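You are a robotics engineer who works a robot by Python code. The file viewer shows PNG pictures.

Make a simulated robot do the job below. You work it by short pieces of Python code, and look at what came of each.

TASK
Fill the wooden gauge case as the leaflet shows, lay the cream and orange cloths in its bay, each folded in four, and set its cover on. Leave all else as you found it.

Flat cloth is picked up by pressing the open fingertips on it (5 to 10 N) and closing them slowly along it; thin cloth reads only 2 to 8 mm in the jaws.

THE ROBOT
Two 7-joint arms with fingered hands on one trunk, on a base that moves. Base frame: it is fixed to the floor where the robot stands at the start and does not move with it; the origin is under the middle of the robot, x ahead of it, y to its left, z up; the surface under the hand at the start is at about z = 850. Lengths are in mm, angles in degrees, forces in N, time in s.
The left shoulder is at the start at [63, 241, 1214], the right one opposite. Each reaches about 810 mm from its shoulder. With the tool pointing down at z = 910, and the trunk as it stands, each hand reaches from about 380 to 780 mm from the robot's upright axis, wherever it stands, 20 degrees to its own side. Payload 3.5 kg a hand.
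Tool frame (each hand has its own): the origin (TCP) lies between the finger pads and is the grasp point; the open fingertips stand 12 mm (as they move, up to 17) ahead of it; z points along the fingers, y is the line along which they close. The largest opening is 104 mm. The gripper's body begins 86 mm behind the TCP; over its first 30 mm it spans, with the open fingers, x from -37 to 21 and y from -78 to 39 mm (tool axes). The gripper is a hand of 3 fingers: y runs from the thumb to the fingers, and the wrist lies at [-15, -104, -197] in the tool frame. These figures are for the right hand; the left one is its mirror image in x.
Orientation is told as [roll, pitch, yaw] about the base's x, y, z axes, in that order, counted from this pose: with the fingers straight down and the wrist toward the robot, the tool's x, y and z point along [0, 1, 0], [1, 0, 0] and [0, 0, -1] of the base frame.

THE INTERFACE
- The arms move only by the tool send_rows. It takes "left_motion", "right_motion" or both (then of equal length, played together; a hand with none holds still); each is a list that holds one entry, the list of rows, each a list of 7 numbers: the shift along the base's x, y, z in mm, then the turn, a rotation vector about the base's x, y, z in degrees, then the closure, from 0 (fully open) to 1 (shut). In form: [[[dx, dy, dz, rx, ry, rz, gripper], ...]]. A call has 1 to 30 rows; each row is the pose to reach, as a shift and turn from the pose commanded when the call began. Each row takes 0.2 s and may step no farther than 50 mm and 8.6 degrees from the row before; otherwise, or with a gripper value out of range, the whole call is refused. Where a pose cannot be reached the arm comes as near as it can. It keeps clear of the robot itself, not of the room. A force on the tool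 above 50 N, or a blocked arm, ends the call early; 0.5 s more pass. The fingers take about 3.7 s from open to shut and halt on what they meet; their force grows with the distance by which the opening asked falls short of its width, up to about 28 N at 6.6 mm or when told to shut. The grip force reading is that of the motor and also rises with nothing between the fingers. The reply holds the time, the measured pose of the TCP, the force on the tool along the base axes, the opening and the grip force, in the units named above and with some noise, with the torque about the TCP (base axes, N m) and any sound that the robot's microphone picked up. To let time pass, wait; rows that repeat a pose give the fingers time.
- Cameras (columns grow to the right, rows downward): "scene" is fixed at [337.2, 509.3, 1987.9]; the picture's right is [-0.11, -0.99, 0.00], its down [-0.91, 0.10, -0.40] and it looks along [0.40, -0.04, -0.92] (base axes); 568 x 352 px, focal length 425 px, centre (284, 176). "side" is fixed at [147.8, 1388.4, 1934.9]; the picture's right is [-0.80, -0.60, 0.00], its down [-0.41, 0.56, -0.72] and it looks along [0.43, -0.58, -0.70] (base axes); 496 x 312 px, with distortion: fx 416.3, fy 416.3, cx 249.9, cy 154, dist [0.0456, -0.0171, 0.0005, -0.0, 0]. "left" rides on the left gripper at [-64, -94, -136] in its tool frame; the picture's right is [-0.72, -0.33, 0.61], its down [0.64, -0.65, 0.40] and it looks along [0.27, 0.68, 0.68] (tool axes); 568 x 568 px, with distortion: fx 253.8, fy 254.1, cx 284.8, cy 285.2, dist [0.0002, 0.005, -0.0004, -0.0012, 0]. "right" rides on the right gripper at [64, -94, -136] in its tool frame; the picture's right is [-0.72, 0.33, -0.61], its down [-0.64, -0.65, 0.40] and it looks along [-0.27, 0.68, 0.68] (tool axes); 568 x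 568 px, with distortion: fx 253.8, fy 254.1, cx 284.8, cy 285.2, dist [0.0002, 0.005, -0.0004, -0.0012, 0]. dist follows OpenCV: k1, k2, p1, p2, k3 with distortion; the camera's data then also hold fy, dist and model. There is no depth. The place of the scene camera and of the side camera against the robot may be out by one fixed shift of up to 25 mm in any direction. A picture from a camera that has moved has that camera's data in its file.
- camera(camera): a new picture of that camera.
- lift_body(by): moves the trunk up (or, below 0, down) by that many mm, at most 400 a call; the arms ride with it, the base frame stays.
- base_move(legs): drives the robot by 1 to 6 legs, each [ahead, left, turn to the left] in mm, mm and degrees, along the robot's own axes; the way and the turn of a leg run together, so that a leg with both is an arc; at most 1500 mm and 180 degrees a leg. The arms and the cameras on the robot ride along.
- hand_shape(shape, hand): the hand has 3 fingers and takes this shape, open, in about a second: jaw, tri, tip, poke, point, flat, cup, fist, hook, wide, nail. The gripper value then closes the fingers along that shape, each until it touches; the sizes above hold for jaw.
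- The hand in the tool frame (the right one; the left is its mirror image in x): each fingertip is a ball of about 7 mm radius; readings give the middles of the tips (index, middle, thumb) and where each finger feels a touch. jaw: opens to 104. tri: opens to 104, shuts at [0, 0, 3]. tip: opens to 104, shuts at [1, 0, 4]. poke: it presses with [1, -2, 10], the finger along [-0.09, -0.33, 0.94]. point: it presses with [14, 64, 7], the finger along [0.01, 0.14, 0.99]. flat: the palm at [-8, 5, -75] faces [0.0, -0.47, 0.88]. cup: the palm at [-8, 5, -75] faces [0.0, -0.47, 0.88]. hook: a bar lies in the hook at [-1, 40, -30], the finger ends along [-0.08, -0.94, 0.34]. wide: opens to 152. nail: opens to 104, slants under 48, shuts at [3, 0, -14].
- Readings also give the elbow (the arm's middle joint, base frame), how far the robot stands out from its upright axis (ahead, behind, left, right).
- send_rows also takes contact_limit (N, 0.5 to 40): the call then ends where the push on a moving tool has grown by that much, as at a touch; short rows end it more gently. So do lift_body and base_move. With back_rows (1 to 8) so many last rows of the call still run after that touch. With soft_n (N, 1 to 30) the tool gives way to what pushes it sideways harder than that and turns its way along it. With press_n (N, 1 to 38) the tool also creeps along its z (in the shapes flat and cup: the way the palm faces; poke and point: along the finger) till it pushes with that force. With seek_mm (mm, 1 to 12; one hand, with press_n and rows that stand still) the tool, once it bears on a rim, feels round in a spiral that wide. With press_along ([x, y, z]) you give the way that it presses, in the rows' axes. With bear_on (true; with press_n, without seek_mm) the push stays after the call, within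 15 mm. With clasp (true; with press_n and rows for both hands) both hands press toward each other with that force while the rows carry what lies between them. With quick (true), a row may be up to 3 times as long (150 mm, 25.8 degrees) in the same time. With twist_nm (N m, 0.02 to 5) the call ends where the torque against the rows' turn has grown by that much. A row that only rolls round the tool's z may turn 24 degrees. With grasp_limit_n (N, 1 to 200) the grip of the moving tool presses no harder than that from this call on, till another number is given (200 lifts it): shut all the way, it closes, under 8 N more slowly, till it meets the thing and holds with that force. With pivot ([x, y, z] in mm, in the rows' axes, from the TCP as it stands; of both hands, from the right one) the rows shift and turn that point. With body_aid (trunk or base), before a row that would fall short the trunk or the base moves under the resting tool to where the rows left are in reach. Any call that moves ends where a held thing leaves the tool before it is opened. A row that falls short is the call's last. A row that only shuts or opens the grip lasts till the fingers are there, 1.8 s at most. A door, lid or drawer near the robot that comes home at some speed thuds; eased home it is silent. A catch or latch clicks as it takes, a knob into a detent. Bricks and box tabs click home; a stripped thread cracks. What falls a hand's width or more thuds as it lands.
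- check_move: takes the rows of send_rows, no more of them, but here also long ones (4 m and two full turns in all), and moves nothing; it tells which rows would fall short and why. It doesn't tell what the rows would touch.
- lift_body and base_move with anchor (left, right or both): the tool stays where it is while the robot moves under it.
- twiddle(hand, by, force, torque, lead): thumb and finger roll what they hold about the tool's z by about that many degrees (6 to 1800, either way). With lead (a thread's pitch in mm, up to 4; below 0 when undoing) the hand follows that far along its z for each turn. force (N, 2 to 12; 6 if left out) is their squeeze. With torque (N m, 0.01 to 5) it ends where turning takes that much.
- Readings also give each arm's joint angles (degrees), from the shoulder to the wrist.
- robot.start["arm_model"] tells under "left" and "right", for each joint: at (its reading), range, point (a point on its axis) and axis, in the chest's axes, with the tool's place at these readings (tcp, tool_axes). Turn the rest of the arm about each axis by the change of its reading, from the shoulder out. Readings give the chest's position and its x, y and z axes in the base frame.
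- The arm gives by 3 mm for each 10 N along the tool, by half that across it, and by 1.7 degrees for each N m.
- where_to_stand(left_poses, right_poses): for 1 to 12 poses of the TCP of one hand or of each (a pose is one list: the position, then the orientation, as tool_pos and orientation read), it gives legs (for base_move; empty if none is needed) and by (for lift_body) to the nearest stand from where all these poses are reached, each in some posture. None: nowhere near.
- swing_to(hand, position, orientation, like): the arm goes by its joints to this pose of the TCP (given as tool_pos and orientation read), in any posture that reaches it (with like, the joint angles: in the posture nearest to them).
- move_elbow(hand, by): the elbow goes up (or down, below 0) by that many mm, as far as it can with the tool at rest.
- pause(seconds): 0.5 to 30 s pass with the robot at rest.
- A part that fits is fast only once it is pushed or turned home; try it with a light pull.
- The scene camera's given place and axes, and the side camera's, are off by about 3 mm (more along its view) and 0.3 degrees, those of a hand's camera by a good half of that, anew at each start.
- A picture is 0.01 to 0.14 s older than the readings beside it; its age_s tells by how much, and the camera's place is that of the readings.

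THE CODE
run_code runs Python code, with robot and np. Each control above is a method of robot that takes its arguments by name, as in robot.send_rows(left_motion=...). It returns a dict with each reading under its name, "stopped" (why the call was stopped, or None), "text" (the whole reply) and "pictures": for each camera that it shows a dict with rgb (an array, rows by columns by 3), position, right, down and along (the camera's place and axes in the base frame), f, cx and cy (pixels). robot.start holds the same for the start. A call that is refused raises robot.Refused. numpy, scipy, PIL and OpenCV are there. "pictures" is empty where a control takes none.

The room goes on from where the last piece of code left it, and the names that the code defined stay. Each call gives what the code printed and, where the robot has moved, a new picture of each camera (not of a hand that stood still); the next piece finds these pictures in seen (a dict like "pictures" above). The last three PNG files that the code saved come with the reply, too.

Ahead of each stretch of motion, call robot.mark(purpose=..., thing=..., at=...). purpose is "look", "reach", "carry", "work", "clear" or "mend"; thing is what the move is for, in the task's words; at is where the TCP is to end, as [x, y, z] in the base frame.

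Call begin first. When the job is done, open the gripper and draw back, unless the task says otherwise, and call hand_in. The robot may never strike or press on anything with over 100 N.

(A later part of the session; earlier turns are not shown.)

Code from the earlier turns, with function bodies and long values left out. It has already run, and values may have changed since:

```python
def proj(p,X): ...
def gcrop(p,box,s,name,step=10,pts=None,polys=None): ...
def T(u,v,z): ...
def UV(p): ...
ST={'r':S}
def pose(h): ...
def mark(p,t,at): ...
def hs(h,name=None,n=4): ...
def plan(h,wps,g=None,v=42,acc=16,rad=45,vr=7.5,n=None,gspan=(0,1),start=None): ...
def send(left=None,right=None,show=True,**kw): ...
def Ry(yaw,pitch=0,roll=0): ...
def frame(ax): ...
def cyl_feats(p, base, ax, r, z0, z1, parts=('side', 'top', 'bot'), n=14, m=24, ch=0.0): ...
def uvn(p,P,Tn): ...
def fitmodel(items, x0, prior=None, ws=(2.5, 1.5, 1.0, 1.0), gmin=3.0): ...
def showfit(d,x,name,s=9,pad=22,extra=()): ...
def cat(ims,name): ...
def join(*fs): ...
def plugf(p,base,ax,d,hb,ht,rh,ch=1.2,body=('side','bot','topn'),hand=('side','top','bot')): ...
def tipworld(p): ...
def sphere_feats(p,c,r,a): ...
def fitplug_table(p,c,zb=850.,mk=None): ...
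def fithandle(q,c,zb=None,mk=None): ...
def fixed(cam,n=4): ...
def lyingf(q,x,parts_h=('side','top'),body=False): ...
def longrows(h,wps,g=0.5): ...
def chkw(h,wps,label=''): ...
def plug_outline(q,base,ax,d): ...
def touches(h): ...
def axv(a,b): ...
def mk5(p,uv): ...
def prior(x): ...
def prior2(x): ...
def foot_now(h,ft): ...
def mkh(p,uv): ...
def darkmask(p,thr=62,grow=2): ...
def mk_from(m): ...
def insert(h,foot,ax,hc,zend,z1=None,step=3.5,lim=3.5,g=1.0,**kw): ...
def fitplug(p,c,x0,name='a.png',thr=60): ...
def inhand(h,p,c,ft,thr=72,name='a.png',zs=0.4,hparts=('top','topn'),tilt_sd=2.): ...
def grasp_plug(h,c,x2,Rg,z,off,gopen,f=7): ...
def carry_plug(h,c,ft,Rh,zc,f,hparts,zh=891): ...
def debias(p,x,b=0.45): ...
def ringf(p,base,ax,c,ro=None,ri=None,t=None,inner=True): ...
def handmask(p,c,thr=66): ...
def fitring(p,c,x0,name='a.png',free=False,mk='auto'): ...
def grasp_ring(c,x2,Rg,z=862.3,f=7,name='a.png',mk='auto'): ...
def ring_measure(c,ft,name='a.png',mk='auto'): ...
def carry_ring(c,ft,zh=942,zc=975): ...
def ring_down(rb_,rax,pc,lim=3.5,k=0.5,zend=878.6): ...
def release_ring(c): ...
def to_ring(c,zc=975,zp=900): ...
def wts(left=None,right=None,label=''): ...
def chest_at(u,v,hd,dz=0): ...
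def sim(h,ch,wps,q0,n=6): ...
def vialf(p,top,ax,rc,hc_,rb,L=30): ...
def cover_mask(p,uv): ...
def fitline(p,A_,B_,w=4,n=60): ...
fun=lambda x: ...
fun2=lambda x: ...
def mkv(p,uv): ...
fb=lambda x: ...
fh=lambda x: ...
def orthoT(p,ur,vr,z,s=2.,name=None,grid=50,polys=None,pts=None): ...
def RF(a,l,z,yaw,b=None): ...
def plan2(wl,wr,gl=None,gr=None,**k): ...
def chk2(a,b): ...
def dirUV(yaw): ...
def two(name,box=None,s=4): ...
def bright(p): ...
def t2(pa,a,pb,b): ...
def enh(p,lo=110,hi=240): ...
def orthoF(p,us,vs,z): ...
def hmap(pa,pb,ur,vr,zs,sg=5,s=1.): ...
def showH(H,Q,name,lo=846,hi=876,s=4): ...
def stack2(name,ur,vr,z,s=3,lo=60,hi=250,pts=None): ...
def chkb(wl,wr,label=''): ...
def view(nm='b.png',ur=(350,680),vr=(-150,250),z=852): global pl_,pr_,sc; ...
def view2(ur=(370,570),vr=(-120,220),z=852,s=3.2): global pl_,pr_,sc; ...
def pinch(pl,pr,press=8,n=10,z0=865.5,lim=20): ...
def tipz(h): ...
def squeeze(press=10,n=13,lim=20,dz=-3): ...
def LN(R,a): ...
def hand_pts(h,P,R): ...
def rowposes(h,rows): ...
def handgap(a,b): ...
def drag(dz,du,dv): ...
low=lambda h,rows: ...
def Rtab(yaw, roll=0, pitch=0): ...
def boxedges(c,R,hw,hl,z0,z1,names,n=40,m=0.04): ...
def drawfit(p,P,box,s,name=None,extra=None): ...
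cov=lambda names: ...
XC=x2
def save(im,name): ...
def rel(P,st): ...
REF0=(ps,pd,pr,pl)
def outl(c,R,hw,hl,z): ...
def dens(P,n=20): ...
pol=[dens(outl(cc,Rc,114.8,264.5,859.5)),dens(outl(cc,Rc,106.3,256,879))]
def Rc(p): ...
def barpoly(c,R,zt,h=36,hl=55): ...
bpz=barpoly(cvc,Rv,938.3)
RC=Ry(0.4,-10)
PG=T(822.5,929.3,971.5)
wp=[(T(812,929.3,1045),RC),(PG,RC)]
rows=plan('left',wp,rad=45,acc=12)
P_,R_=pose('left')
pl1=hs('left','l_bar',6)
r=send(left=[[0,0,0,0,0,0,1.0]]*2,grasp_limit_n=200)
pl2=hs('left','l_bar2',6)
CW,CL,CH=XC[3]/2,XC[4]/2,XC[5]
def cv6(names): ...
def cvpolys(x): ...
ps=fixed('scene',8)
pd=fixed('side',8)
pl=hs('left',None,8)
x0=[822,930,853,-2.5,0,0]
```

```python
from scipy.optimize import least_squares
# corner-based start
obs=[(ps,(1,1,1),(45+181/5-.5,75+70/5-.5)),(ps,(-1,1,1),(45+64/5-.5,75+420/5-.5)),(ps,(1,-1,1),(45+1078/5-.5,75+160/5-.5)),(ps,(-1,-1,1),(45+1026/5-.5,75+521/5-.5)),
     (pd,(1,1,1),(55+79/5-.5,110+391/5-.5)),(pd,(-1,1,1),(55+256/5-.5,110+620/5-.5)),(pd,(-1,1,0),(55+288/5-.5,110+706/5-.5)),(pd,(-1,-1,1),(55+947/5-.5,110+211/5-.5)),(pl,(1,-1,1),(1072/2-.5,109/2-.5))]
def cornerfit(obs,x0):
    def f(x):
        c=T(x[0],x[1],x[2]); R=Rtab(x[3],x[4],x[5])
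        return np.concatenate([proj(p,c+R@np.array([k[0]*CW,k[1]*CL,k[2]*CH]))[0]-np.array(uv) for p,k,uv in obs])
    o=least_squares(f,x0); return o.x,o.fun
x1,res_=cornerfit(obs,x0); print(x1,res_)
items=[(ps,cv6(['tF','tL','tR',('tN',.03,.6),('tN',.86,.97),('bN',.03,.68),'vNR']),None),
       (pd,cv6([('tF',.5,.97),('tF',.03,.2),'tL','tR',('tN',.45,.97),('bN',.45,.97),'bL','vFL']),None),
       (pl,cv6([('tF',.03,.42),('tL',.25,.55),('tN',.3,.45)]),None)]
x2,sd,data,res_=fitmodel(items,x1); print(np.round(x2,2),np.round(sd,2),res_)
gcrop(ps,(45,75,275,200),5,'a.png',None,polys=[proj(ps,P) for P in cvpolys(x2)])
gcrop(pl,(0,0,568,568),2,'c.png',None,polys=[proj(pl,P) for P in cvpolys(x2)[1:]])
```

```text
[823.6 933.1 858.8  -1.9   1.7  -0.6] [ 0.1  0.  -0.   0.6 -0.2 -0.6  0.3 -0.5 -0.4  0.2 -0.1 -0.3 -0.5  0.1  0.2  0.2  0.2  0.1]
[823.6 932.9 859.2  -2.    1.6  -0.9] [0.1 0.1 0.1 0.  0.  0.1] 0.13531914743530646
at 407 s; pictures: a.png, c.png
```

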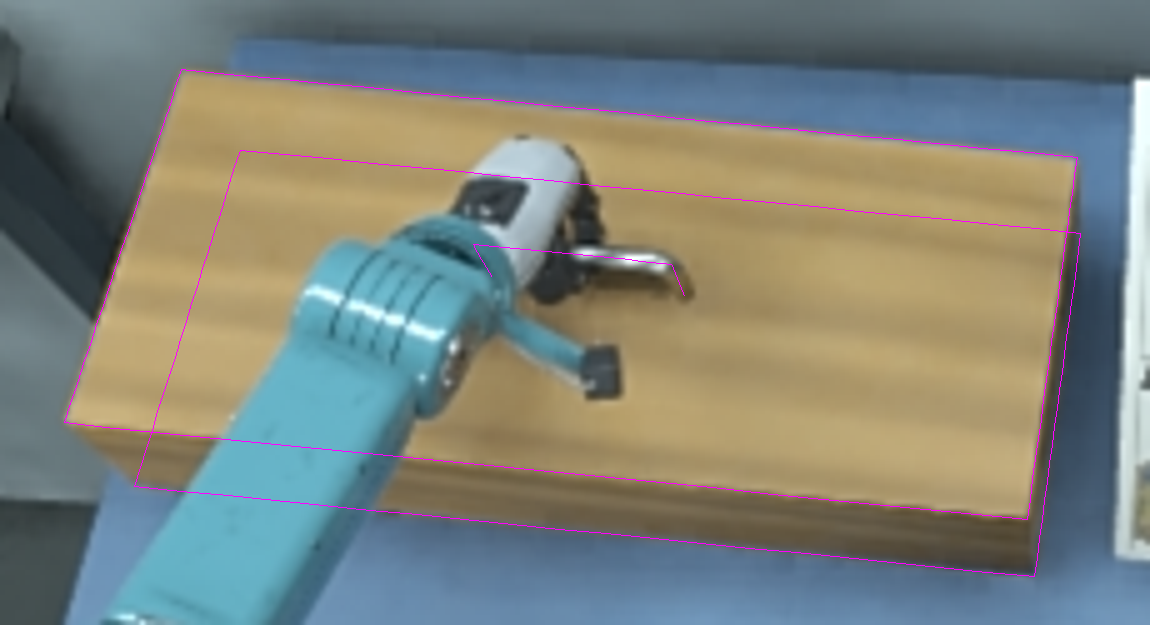

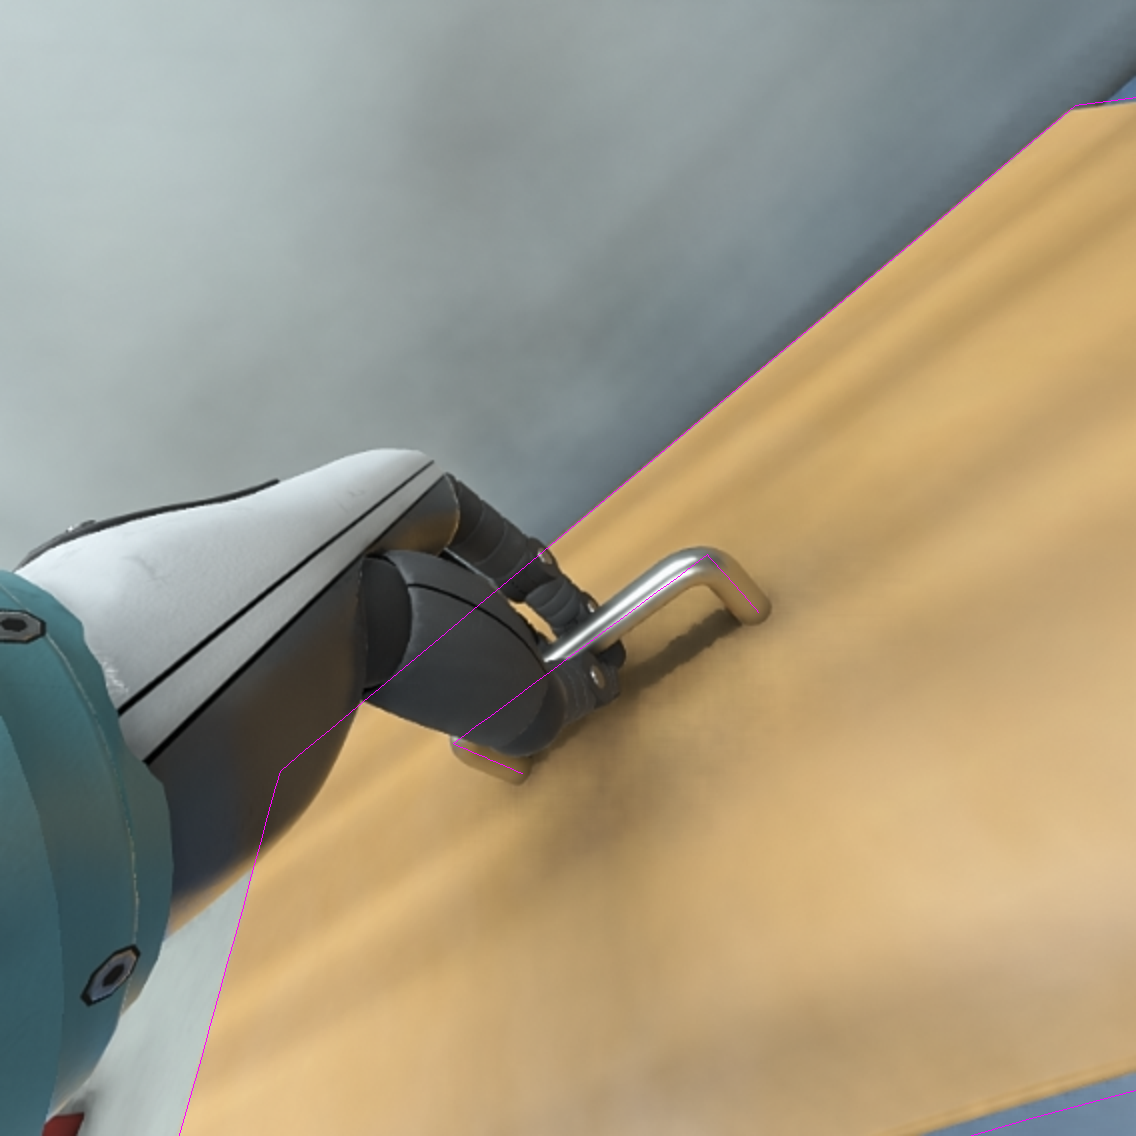

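```python
P_,R_=pose('left')
PL=T(812,929.4,1082)
mark('carry','the cover',T(476.5,505.3,979))
rows=plan('left',[(T(822.5,929.4,1010),R_),(PL,R_)],g=1.0,v=18,acc=4,rad=20)
print(np.round(np.array(rows)[:,:3],1).tolist())
r=send(left=rows)
print(r['text'])
```

```text
[[0.0, 0.0, 1.9], [0.0, 0.0, 7.5], [0.0, 0.0, 16.9], [-0.2, 0.1, 30.1], [-1.4, 0.3, 46.7], [-3.7, 0.7, 64.0], [-6.0, 1.1, 80.5], [-7.9, 1.4, 93.5], [-9.3, 1.6, 102.8], [-10.1, 1.7, 108.3], [-10.3, 1.8, 110.2]]
t=409.2 stop=None
 left pos [ 954.   783.6 1083.3] uv [ 812.4  929.6 1083.3] ori [-0.2 -9.8 -9.2] F [ 0.6  0.4 -6.1] M [-0.01, 0.19, -0.03] gap 0.0 gf 27.7 elbow [ 555.  908. 1254.] q [ 107.1   38.4 -102.1   53.8   84.9  -45.3   20.9]
 | left_touch: [[-5.5, 4.1, -4.0], [10.2, 1.9, -3.2], [-0.5, -1.7, -5.0]] ; left joints allow a turn about the tool's z of: [30.0, -60.0]
clock: 409.2
left_tool_pos: [954.0, 783.6, 1083.3]
left_orientation: [-0.2, -9.8, -9.2]
left_ft_force: [0.6, 0.4, -6.1]
left_moment: [-0.01, 0.19, -0.03]
left_finger_gap: 0.0
left_grasp_force: 27.7
left_shape: jaw
left_fingertips: [[-4.7, 4.2, 2.9], [12.1, -0.5, 3.2], [0.8, -4.3, 0.7]]
left_touch: [[-5.5, 4.1, -4.0], [10.2, 1.9, -3.2], [-0.5, -1.7, -5.0]]
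left_joint angles: [107.1, 38.4, -102.1, 53.8, 84.9, -45.3, 20.9]
left_elbow: [555.0, 908.0, 1254.0]
right_tool_pos: [431.8, 67.7, 999.5]
right_orientation: [0.0, -12.0, 42.5]
right_ft_force: [-0.4, 1.0, -0.3]
right_moment: [-0.13, -0.05, -0.13]
right_finger_gap: 25.5
right_grasp_force: 0.1
right_shape: jaw
right_fingertips: [[5.7, 20.3, 4.6], [-10.7, 20.4, 3.9], [-0.7, -20.6, 3.1]]
right_joint angles: [74.0, 111.5, -83.7, 110.4, 143.2, -51.3, -78.4]
right_elbow: [79.0, 37.0, 1250.0]
left joints allow a turn about the tool's z of: [30.0, -60.0]
trunk travel left (down, up): [-311.0, 443.0]
robot x, y, heading: [181.9, 558.4, -9.6]
stands out: [760.0, 240.0, 470.0, 630.0]
chest position: [222.3, 551.9, 1217.2]
chest axes: [[0.9794, -0.1631, -0.1192], [0.1642, 0.9864, -0.0003], [0.1176, -0.0193, 0.9929]]
at 409 s; pictures: scene, left, side
```

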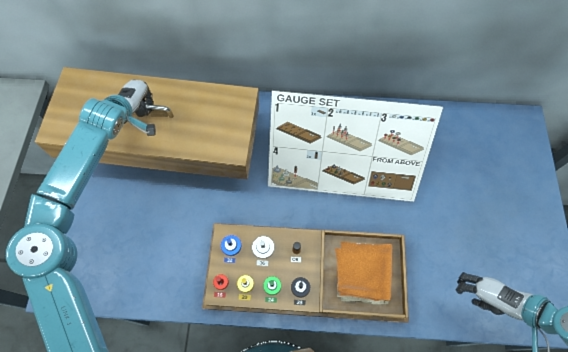

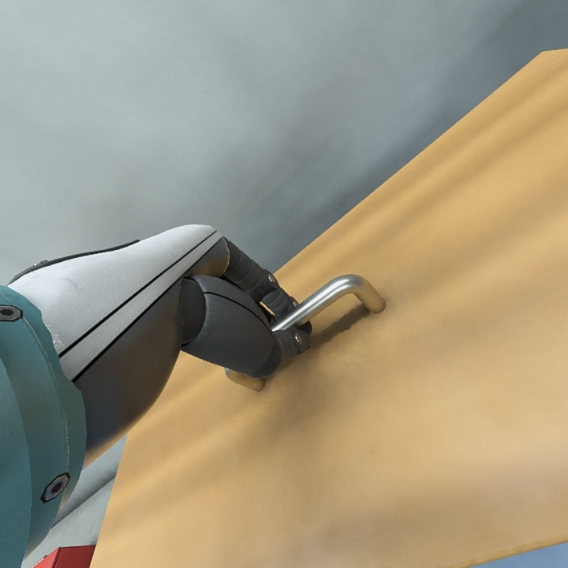

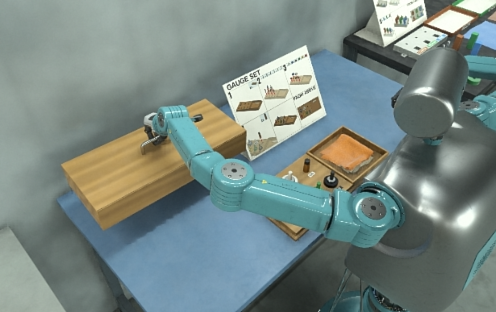

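```python
def cvfit(items,x0,ws=(3,2,1.5,1,1)):
    x,sd,data,res=fitmodel(items,x0,ws=ws); print(np.round(x,2).tolist(),np.round(sd,2).tolist(),round(res,2)); return x,data
ps=fixed('scene',8); pd=fixed('side',8); pr=hs('right',None,8); pl=hs('left',None,8)
x0=x2+np.array([-10,0,110,-.5,0,0])
EL=[('tF',.03,.42),('tL',.25,.55),('tN',.3,.42),('tR',.9,.97)]
items=[(ps,cv6(['tF','tL','tR',('tN',.03,.65),('tN',.9,.97),('bN',.03,.72),'vNR']),None),
       (pd,cv6([('tF',.55,.97),('tF',.03,.25),'tL','tR',('tN',.45,.97),('bN',.45,.97),'bL','vFL']),None),
       (pl,cv6(EL),None)]
x3,_=cvfit(items,x0)
gcrop(ps,(25,55,275,200),5,'a.png',None,polys=[proj(ps,P) for P in cvpolys(x3)])
gcrop(pd,(55,90,260,245),5,'b.png',None,polys=[proj(pd,P) for P in cvpolys(x3)])
gcrop(pl,(0,0,568,568),2,'c.png',None,polys=[proj(pl,P) for P in cvpolys(x3)[1:]])
import time
for i in range(4):
    q=hs('left',None,1); cvfit([(q,cv6(EL),None)]+items[:2],x3,ws=(2,1,1)); time.sleep(0.13)
```

```text
[812.81, 933.33, 970.45, -2.82, 1.59, -0.42] [0.12, 0.06, 0.06, 0.02, 0.02, 0.06] 0.14
[812.83, 933.33, 970.45, -2.81, 1.59, -0.42] [0.12, 0.06, 0.06, 0.02, 0.02, 0.06] 0.14
[812.81, 933.33, 970.45, -2.82, 1.59, -0.41] [0.12, 0.06, 0.06, 0.02, 0.02, 0.06] 0.14
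[812.8, 933.33, 970.44, -2.82, 1.59, -0.41] [0.12, 0.06, 0.06, 0.02, 0.02, 0.06] 0.14
[812.83, 933.33, 970.45, -2.81, 1.59, -0.42] [0.12, 0.06, 0.06, 0.02, 0.02, 0.06] 0.14
at 409 s; pictures: a.png, b.png, c.png
```

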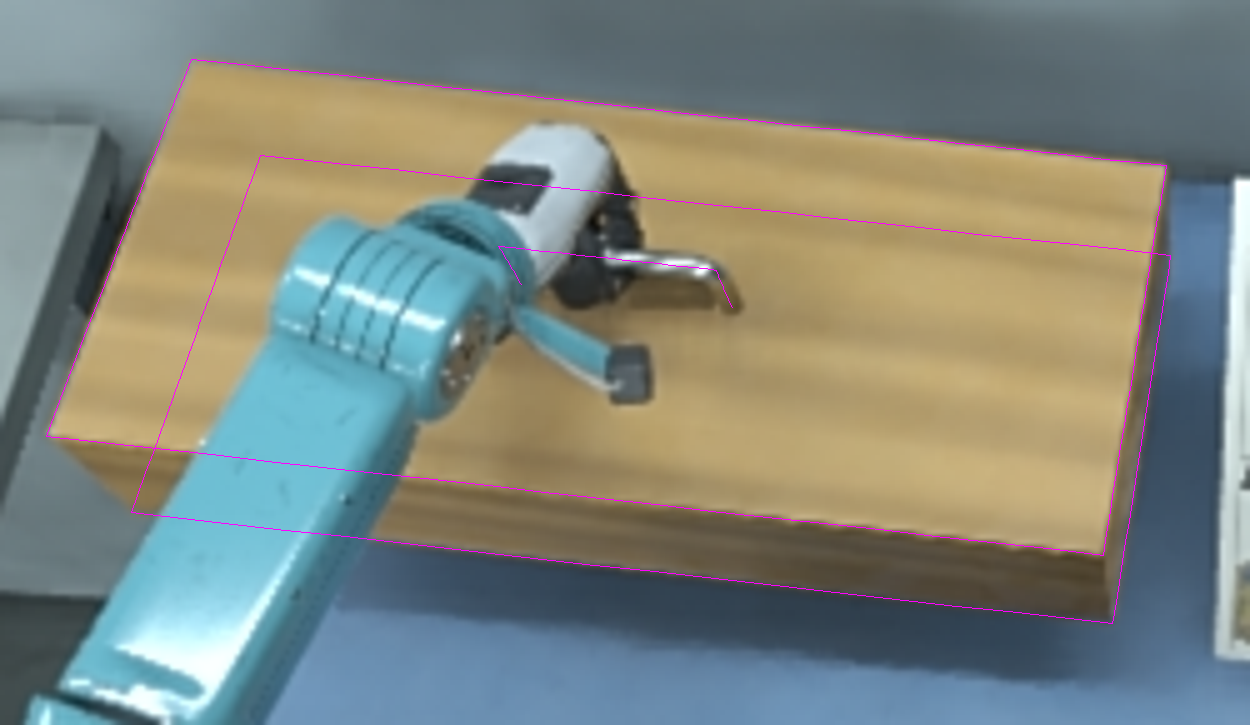

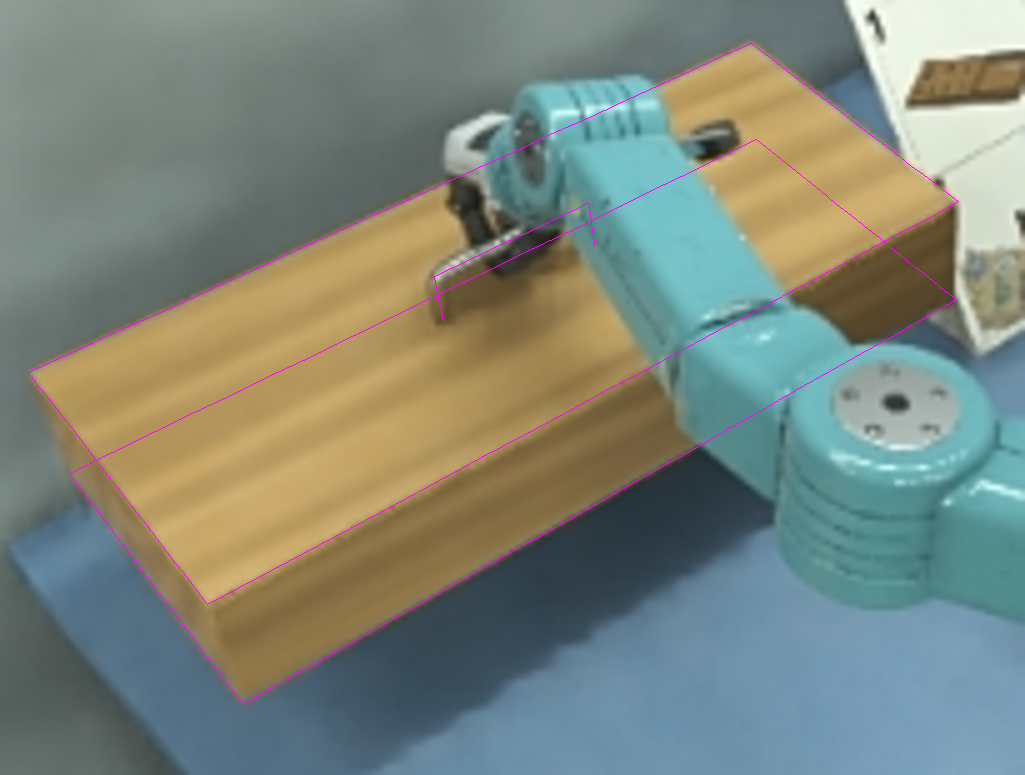

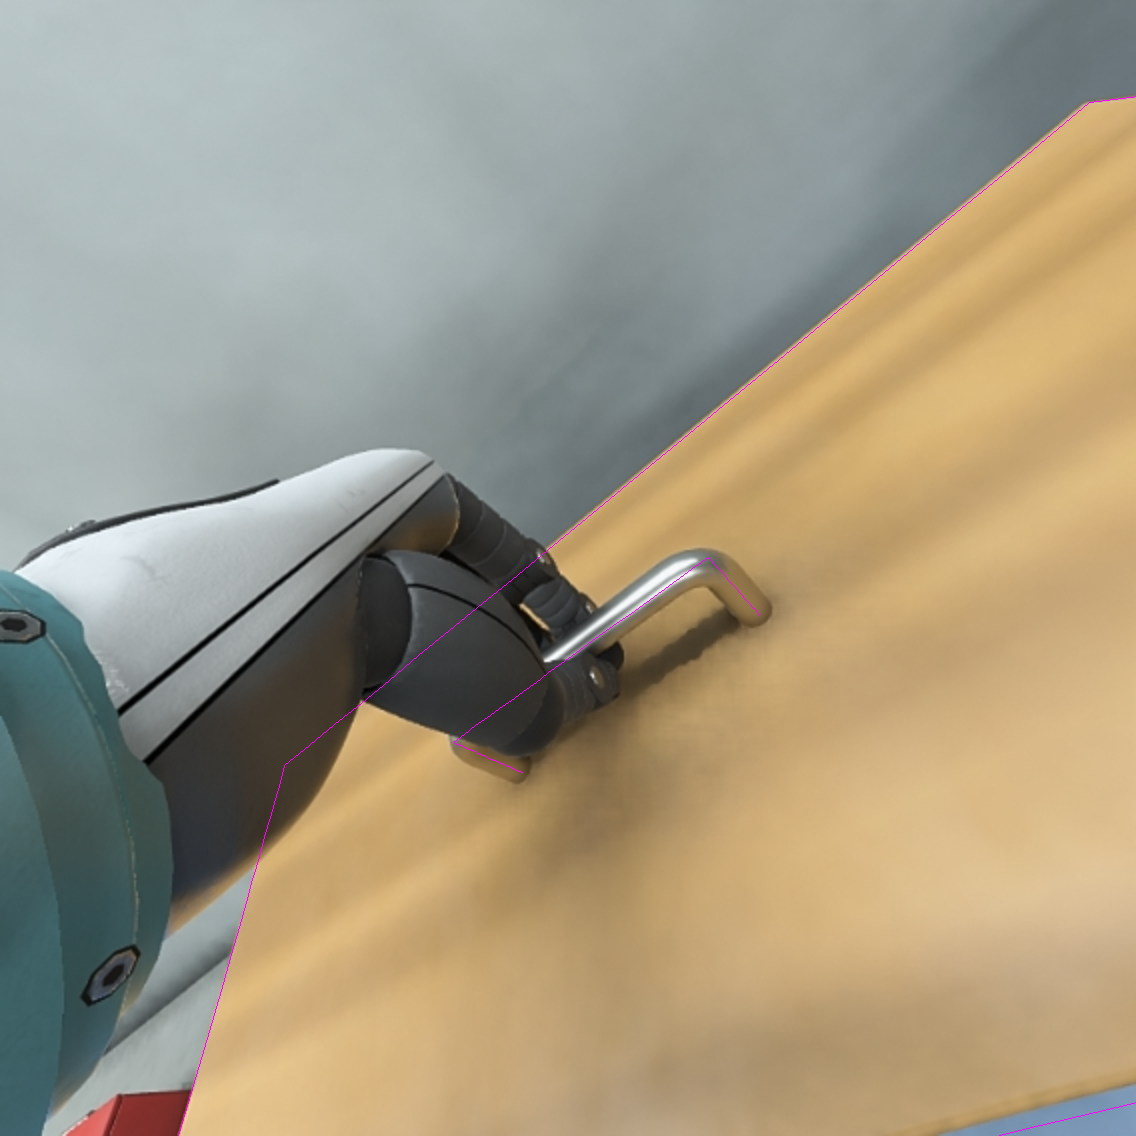

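```python
def hold_of(x):
    P_,R_=pose('left'); c=T(x[0],x[1],x[2]); R=Rtab(x[3],x[4],x[5])
    return R.T@(P_-c), R.T@R_          # TCP in the cover's frame
def tcp_cov(x,Hh):
    c=T(x[0],x[1],x[2]); R=Rtab(x[3],x[4],x[5]); return c+R@Hh[0], R@Hh[1]
HH=hold_of(x3); print(HH[0])
wp=[tcp_cov([590,928,970,-1.5,0.7,0],HH),tcp_cov([545,700,968,-0.3,0,0],HH),tcp_cov([476.5,505.3,960,0,0,0],HH)]
rows=plan('left',wp,g=1.0,v=30,acc=5,rad=100)
P_,R_=pose('left')
print(len(rows),[np.round(UV(P_+np.array(x[:3]))).tolist() for x in rows])
ck=robot.check_move(left_motion=[rows])['text']; print(ck)
assert 'every row is in reach' in ck
r=send(left=rows)
print(r['text'])
```

```text
[  0.6  -0.6 112.9]
27 [[810.0, 930.0, 1083.0], [802.0, 929.0, 1083.0], [790.0, 929.0, 1083.0], [772.0, 929.0, 1083.0], [750.0, 929.0, 1083.0], [722.0, 928.0, 1083.0], [692.0, 928.0, 1083.0], [662.0, 925.0, 1083.0], [634.0, 916.0, 1083.0], [609.0, 900.0, 1083.0], [589.0, 877.0, 1082.0], [577.0, 850.0, 1082.0], [570.0, 821.0, 1082.0], [564.0, 792.0, 1082.0], [558.0, 762.0, 1081.0], [551.0, 733.0, 1081.0], [543.0, 704.0, 1080.0], [535.0, 675.0, 1079.0], [526.0, 646.0, 1079.0], [517.0, 618.0, 1078.0], [507.0, 590.0, 1076.0], [498.0, 564.0, 1075.0], [490.0, 542.0, 1074.0], [485.0, 526.0, 1074.0], [480.0, 514.0, 1073.0], [478.0, 507.0, 1073.0], [477.0, 505.0, 1073.0]]
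every row is in reach
left fingertips at the last pose, as now bent (base frame): [[557.0, 414.0, 1069.0], [554.0, 432.0, 1068.0], [550.0, 421.0, 1069.0]]
t=415.8 stop=None
 left pos [ 553.1  419.6 1071.2] uv [ 476.7  504.7 1071.2] ori [-1.6 -9.2 -6.2] F [ 0.4  0.5 -6.3] M [0.0, 0.14, -0.05] gap 0.0 gf 28.2 elbow [ 556.  694. 1301.] q [ 114.    -3.2  -94.8  114.8   62.7 -100.3  120.2]
 | left_touch: [[-5.3, 3.0, -2.9], [11.1, 8.1, -8.7], [-0.7, -2.6, -3.8]] ; left joints allow a turn about the tool's z of: [260.0, -70.0]
clock: 415.8
left_tool_pos: [553.1, 419.6, 1071.2]
left_orientation: [-1.6, -9.2, -6.2]
left_ft_force: [0.4, 0.5, -6.3]
left_moment: [0.0, 0.14, -0.05]
left_finger_gap: 0.0
left_grasp_force: 28.2
left_shape: jaw
left_fingertips: [[-6.2, 2.7, 3.6], [9.7, 0.1, 3.7], [-0.3, -4.0, 1.6]]
left_touch: [[-5.3, 3.0, -2.9], [11.1, 8.1, -8.7], [-0.7, -2.6, -3.8]]
left_joint angles: [114.0, -3.2, -94.8, 114.8, 62.7, -100.3, 120.2]
left_elbow: [556.0, 694.0, 1301.0]
right_tool_pos: [431.5, 67.5, 999.4]
right_orientation: [0.0, -12.0, 42.5]
right_ft_force: [-0.1, 0.7, -0.3]
right_moment: [-0.07, 0.01, -0.08]
right_finger_gap: 25.5
right_grasp_force: 0.1
right_shape: jaw
right_fingertips: [[5.7, 20.3, 4.6], [-10.7, 20.4, 3.9], [-0.7, -20.6, 3.1]]
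right_joint angles: [74.0, 111.5, -83.7, 110.4, 143.2, -51.3, -78.4]
right_elbow: [79.0, 37.0, 1250.0]
left joints allow a turn about the tool's z of: [260.0, -70.0]
trunk travel left (down, up): [-311.0, 443.0]
robot x, y, heading: [181.9, 558.4, -9.6]
stands out: [430.0, 240.0, 300.0, 630.0]
chest position: [221.9, 551.6, 1217.2]
chest axes: [[0.9794, -0.1631, -0.1188], [0.1642, 0.9864, 0.0001], [0.1172, -0.0196, 0.9929]]
at 416 s; pictures: scene, left, side
```

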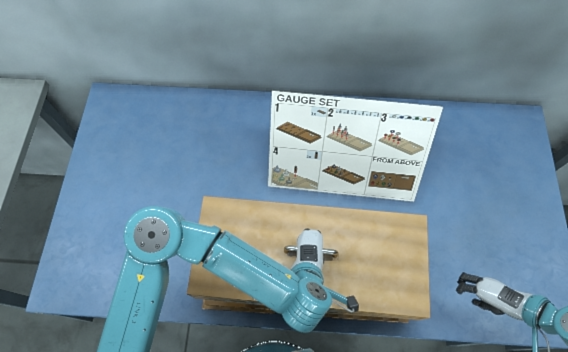

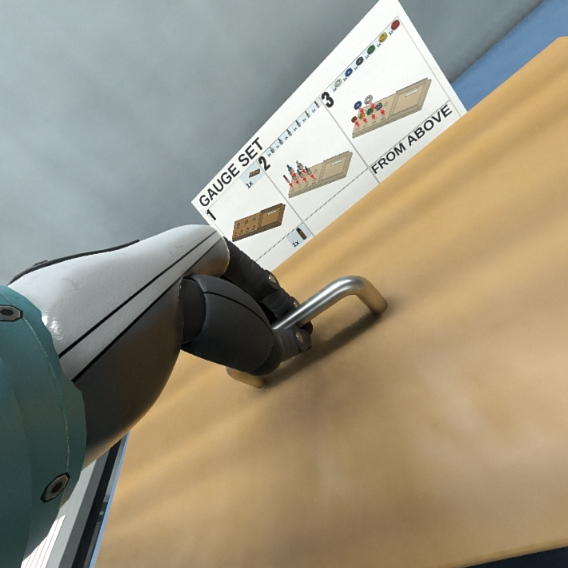

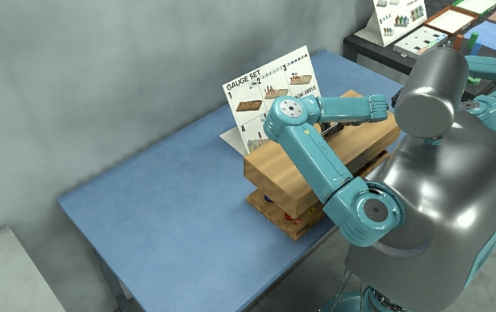

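```python
ps=fixed('scene',8); pd=fixed('side',8); pr=hs('right',None,8); pl=hs('left',None,8)
x0=[476.5,505.3,959,-2,0,0]
gcrop(ps,(175,185,445,335),5,'a.png',None,polys=[proj(ps,P) for P in cvpolys(x0)])
gcrop(pd,(230,80,415,250),5,'b.png',None,polys=[proj(pd,P) for P in cvpolys(x0)])
gcrop(pr,(100,0,400,330),4,'c.png',None,polys=[proj(pr,P) for P in cvpolys(x0)])
```

```text
at 416 s; pictures: a.png, b.png, c.png
```

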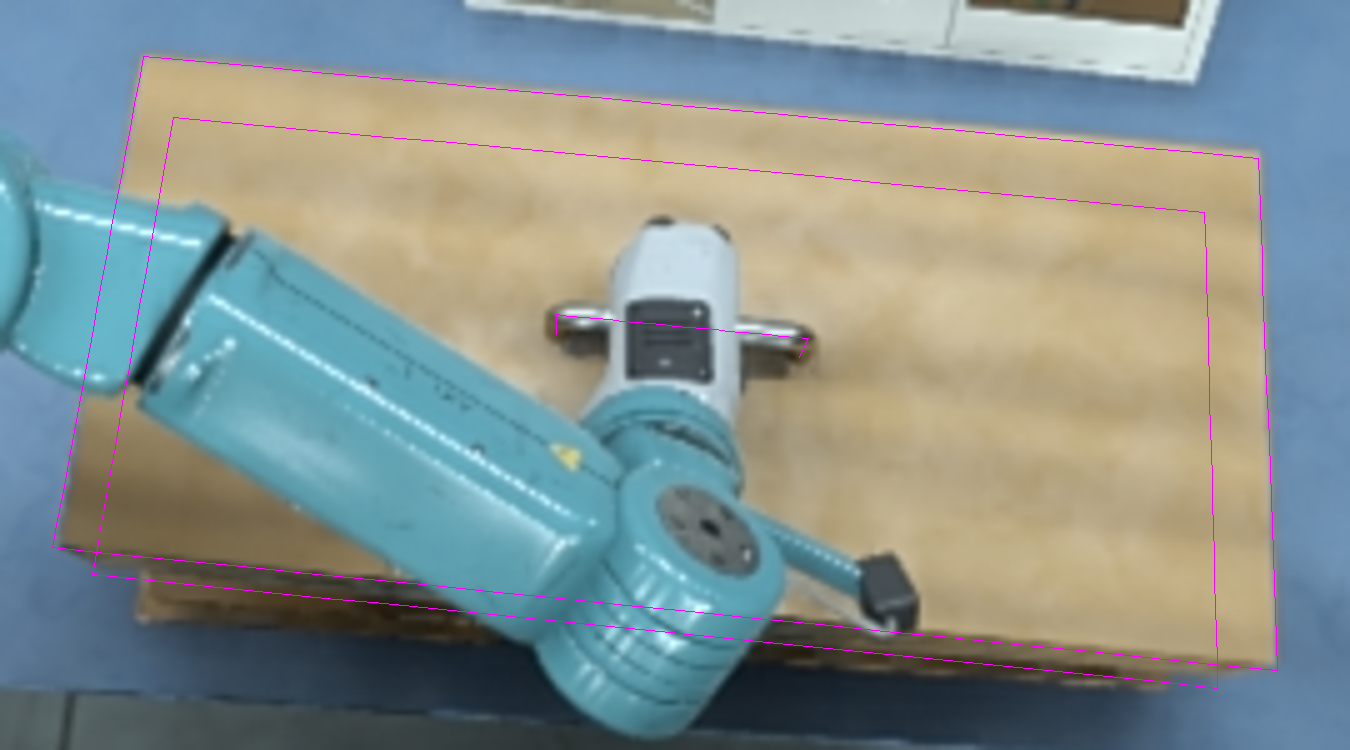

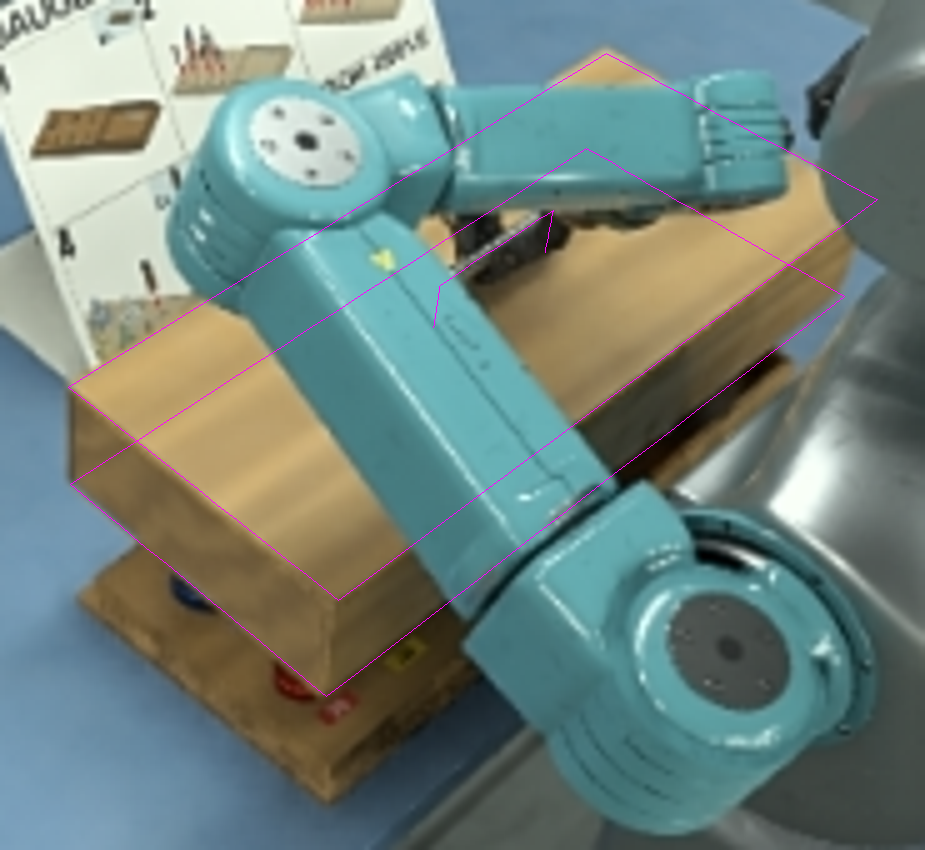

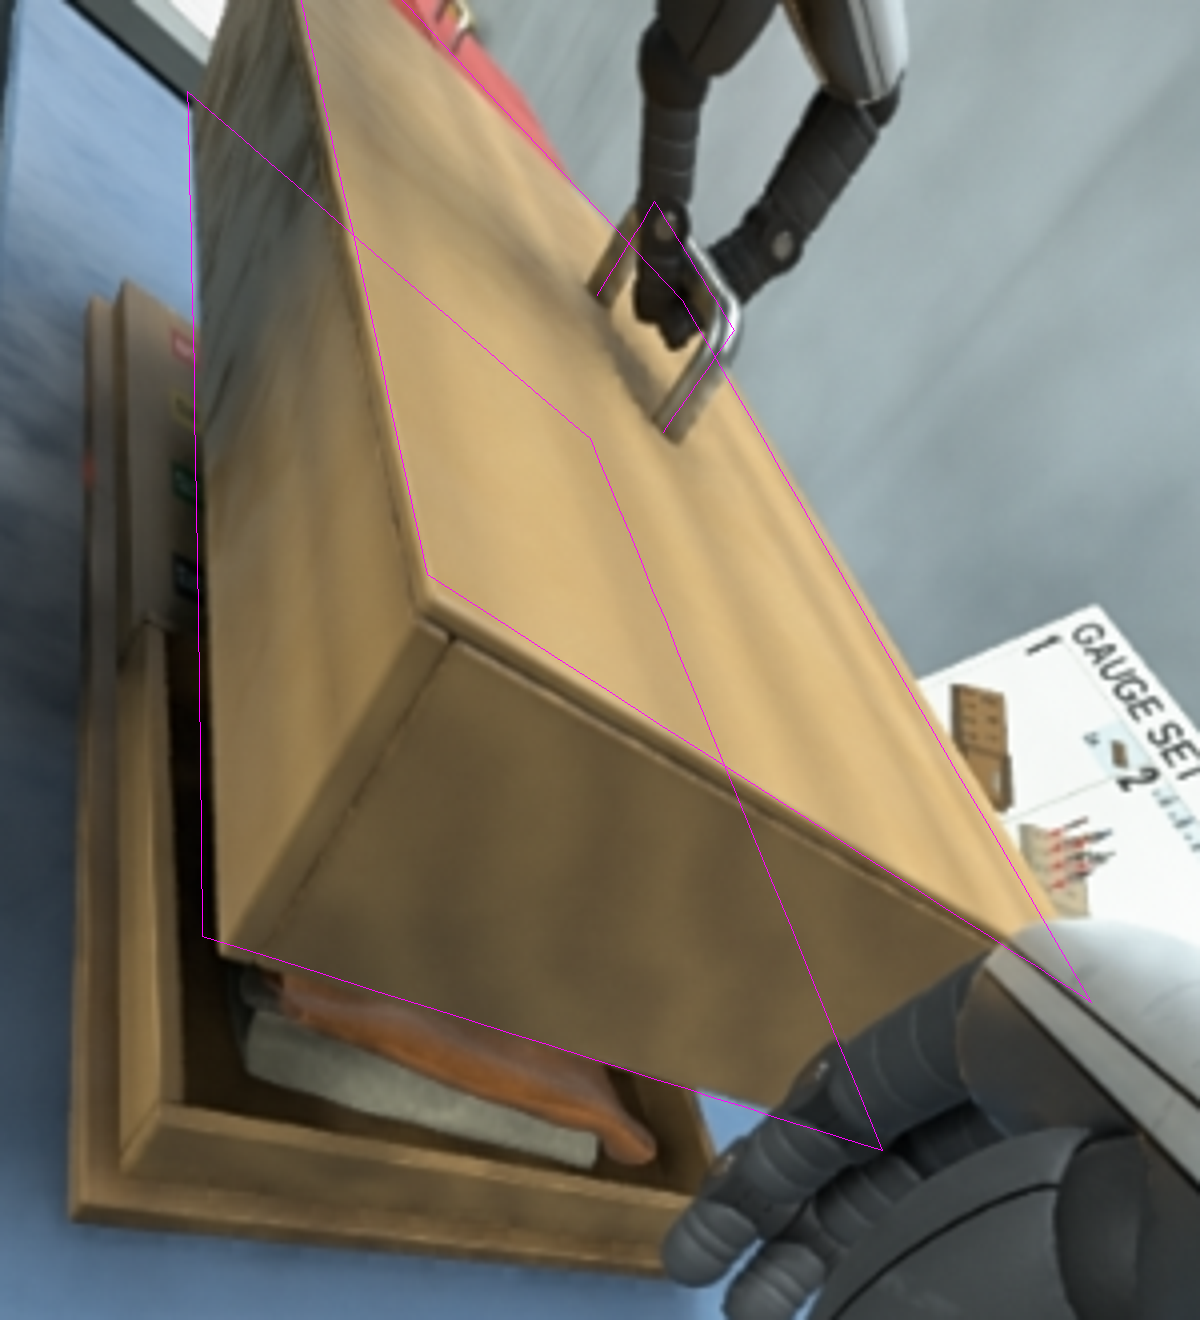

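```python
ps0,pd0,pr0,pl0=REF0
def multi(funs):
    def f(x):
        o=[g(x) for g in funs]; return np.concatenate([a for a,b in o]),np.concatenate([b for a,b in o])
    return f
# case params: u,v,yaw, block hw,hl, plate hw,hl, zplate, zblock, zrim
def plate(names): return lambda x: boxedges(T(x[0],x[1],0),Rtab(x[2]),x[5],x[6],850,x[7],names)
def block(names): return lambda x: boxedges(T(x[0],x[1],0),Rtab(x[2]),x[3],x[4],x[7],x[8],names)
def rim(names): return lambda x: boxedges(T(x[0],x[1],0),Rtab(x[2]),x[3],x[4],x[7],x[9],names)
xk0=np.array([476.5,505.3,0,106.3,256,114.8,264.5,859.5,879,888])
fs=multi([block([('tF',.47,.97),('tN',.47,.97)]),rim([('tF',.03,.4),('tN',.03,.4)]),plate(['bN'])])
fr=multi([block([('tN',.5,.97),('tF',.48,.62)]),rim([('tN',.03,.4),('tR',.05,.85),('tF',.08,.4),'vNR']),plate(['bN',('bR',.05,.8),('tN',.03,.6),('tR',.05,.8)])])
for p,f_,box,s,nm in [(ps0,fs,(195,215,420,330),6,'a.png'),(pr0,fr,(100,50,300,330),5,'b.png')]:
    P=f_(xk0)[0]; gcrop(p,box,s,nm,None,pts=proj(p,P))
gcrop(pd0,(240,115,400,230),8,'c.png',None,polys=[proj(pd0,P) for P in pol])
```

```text
at 416 s; pictures: a.png, b.png, c.png
```

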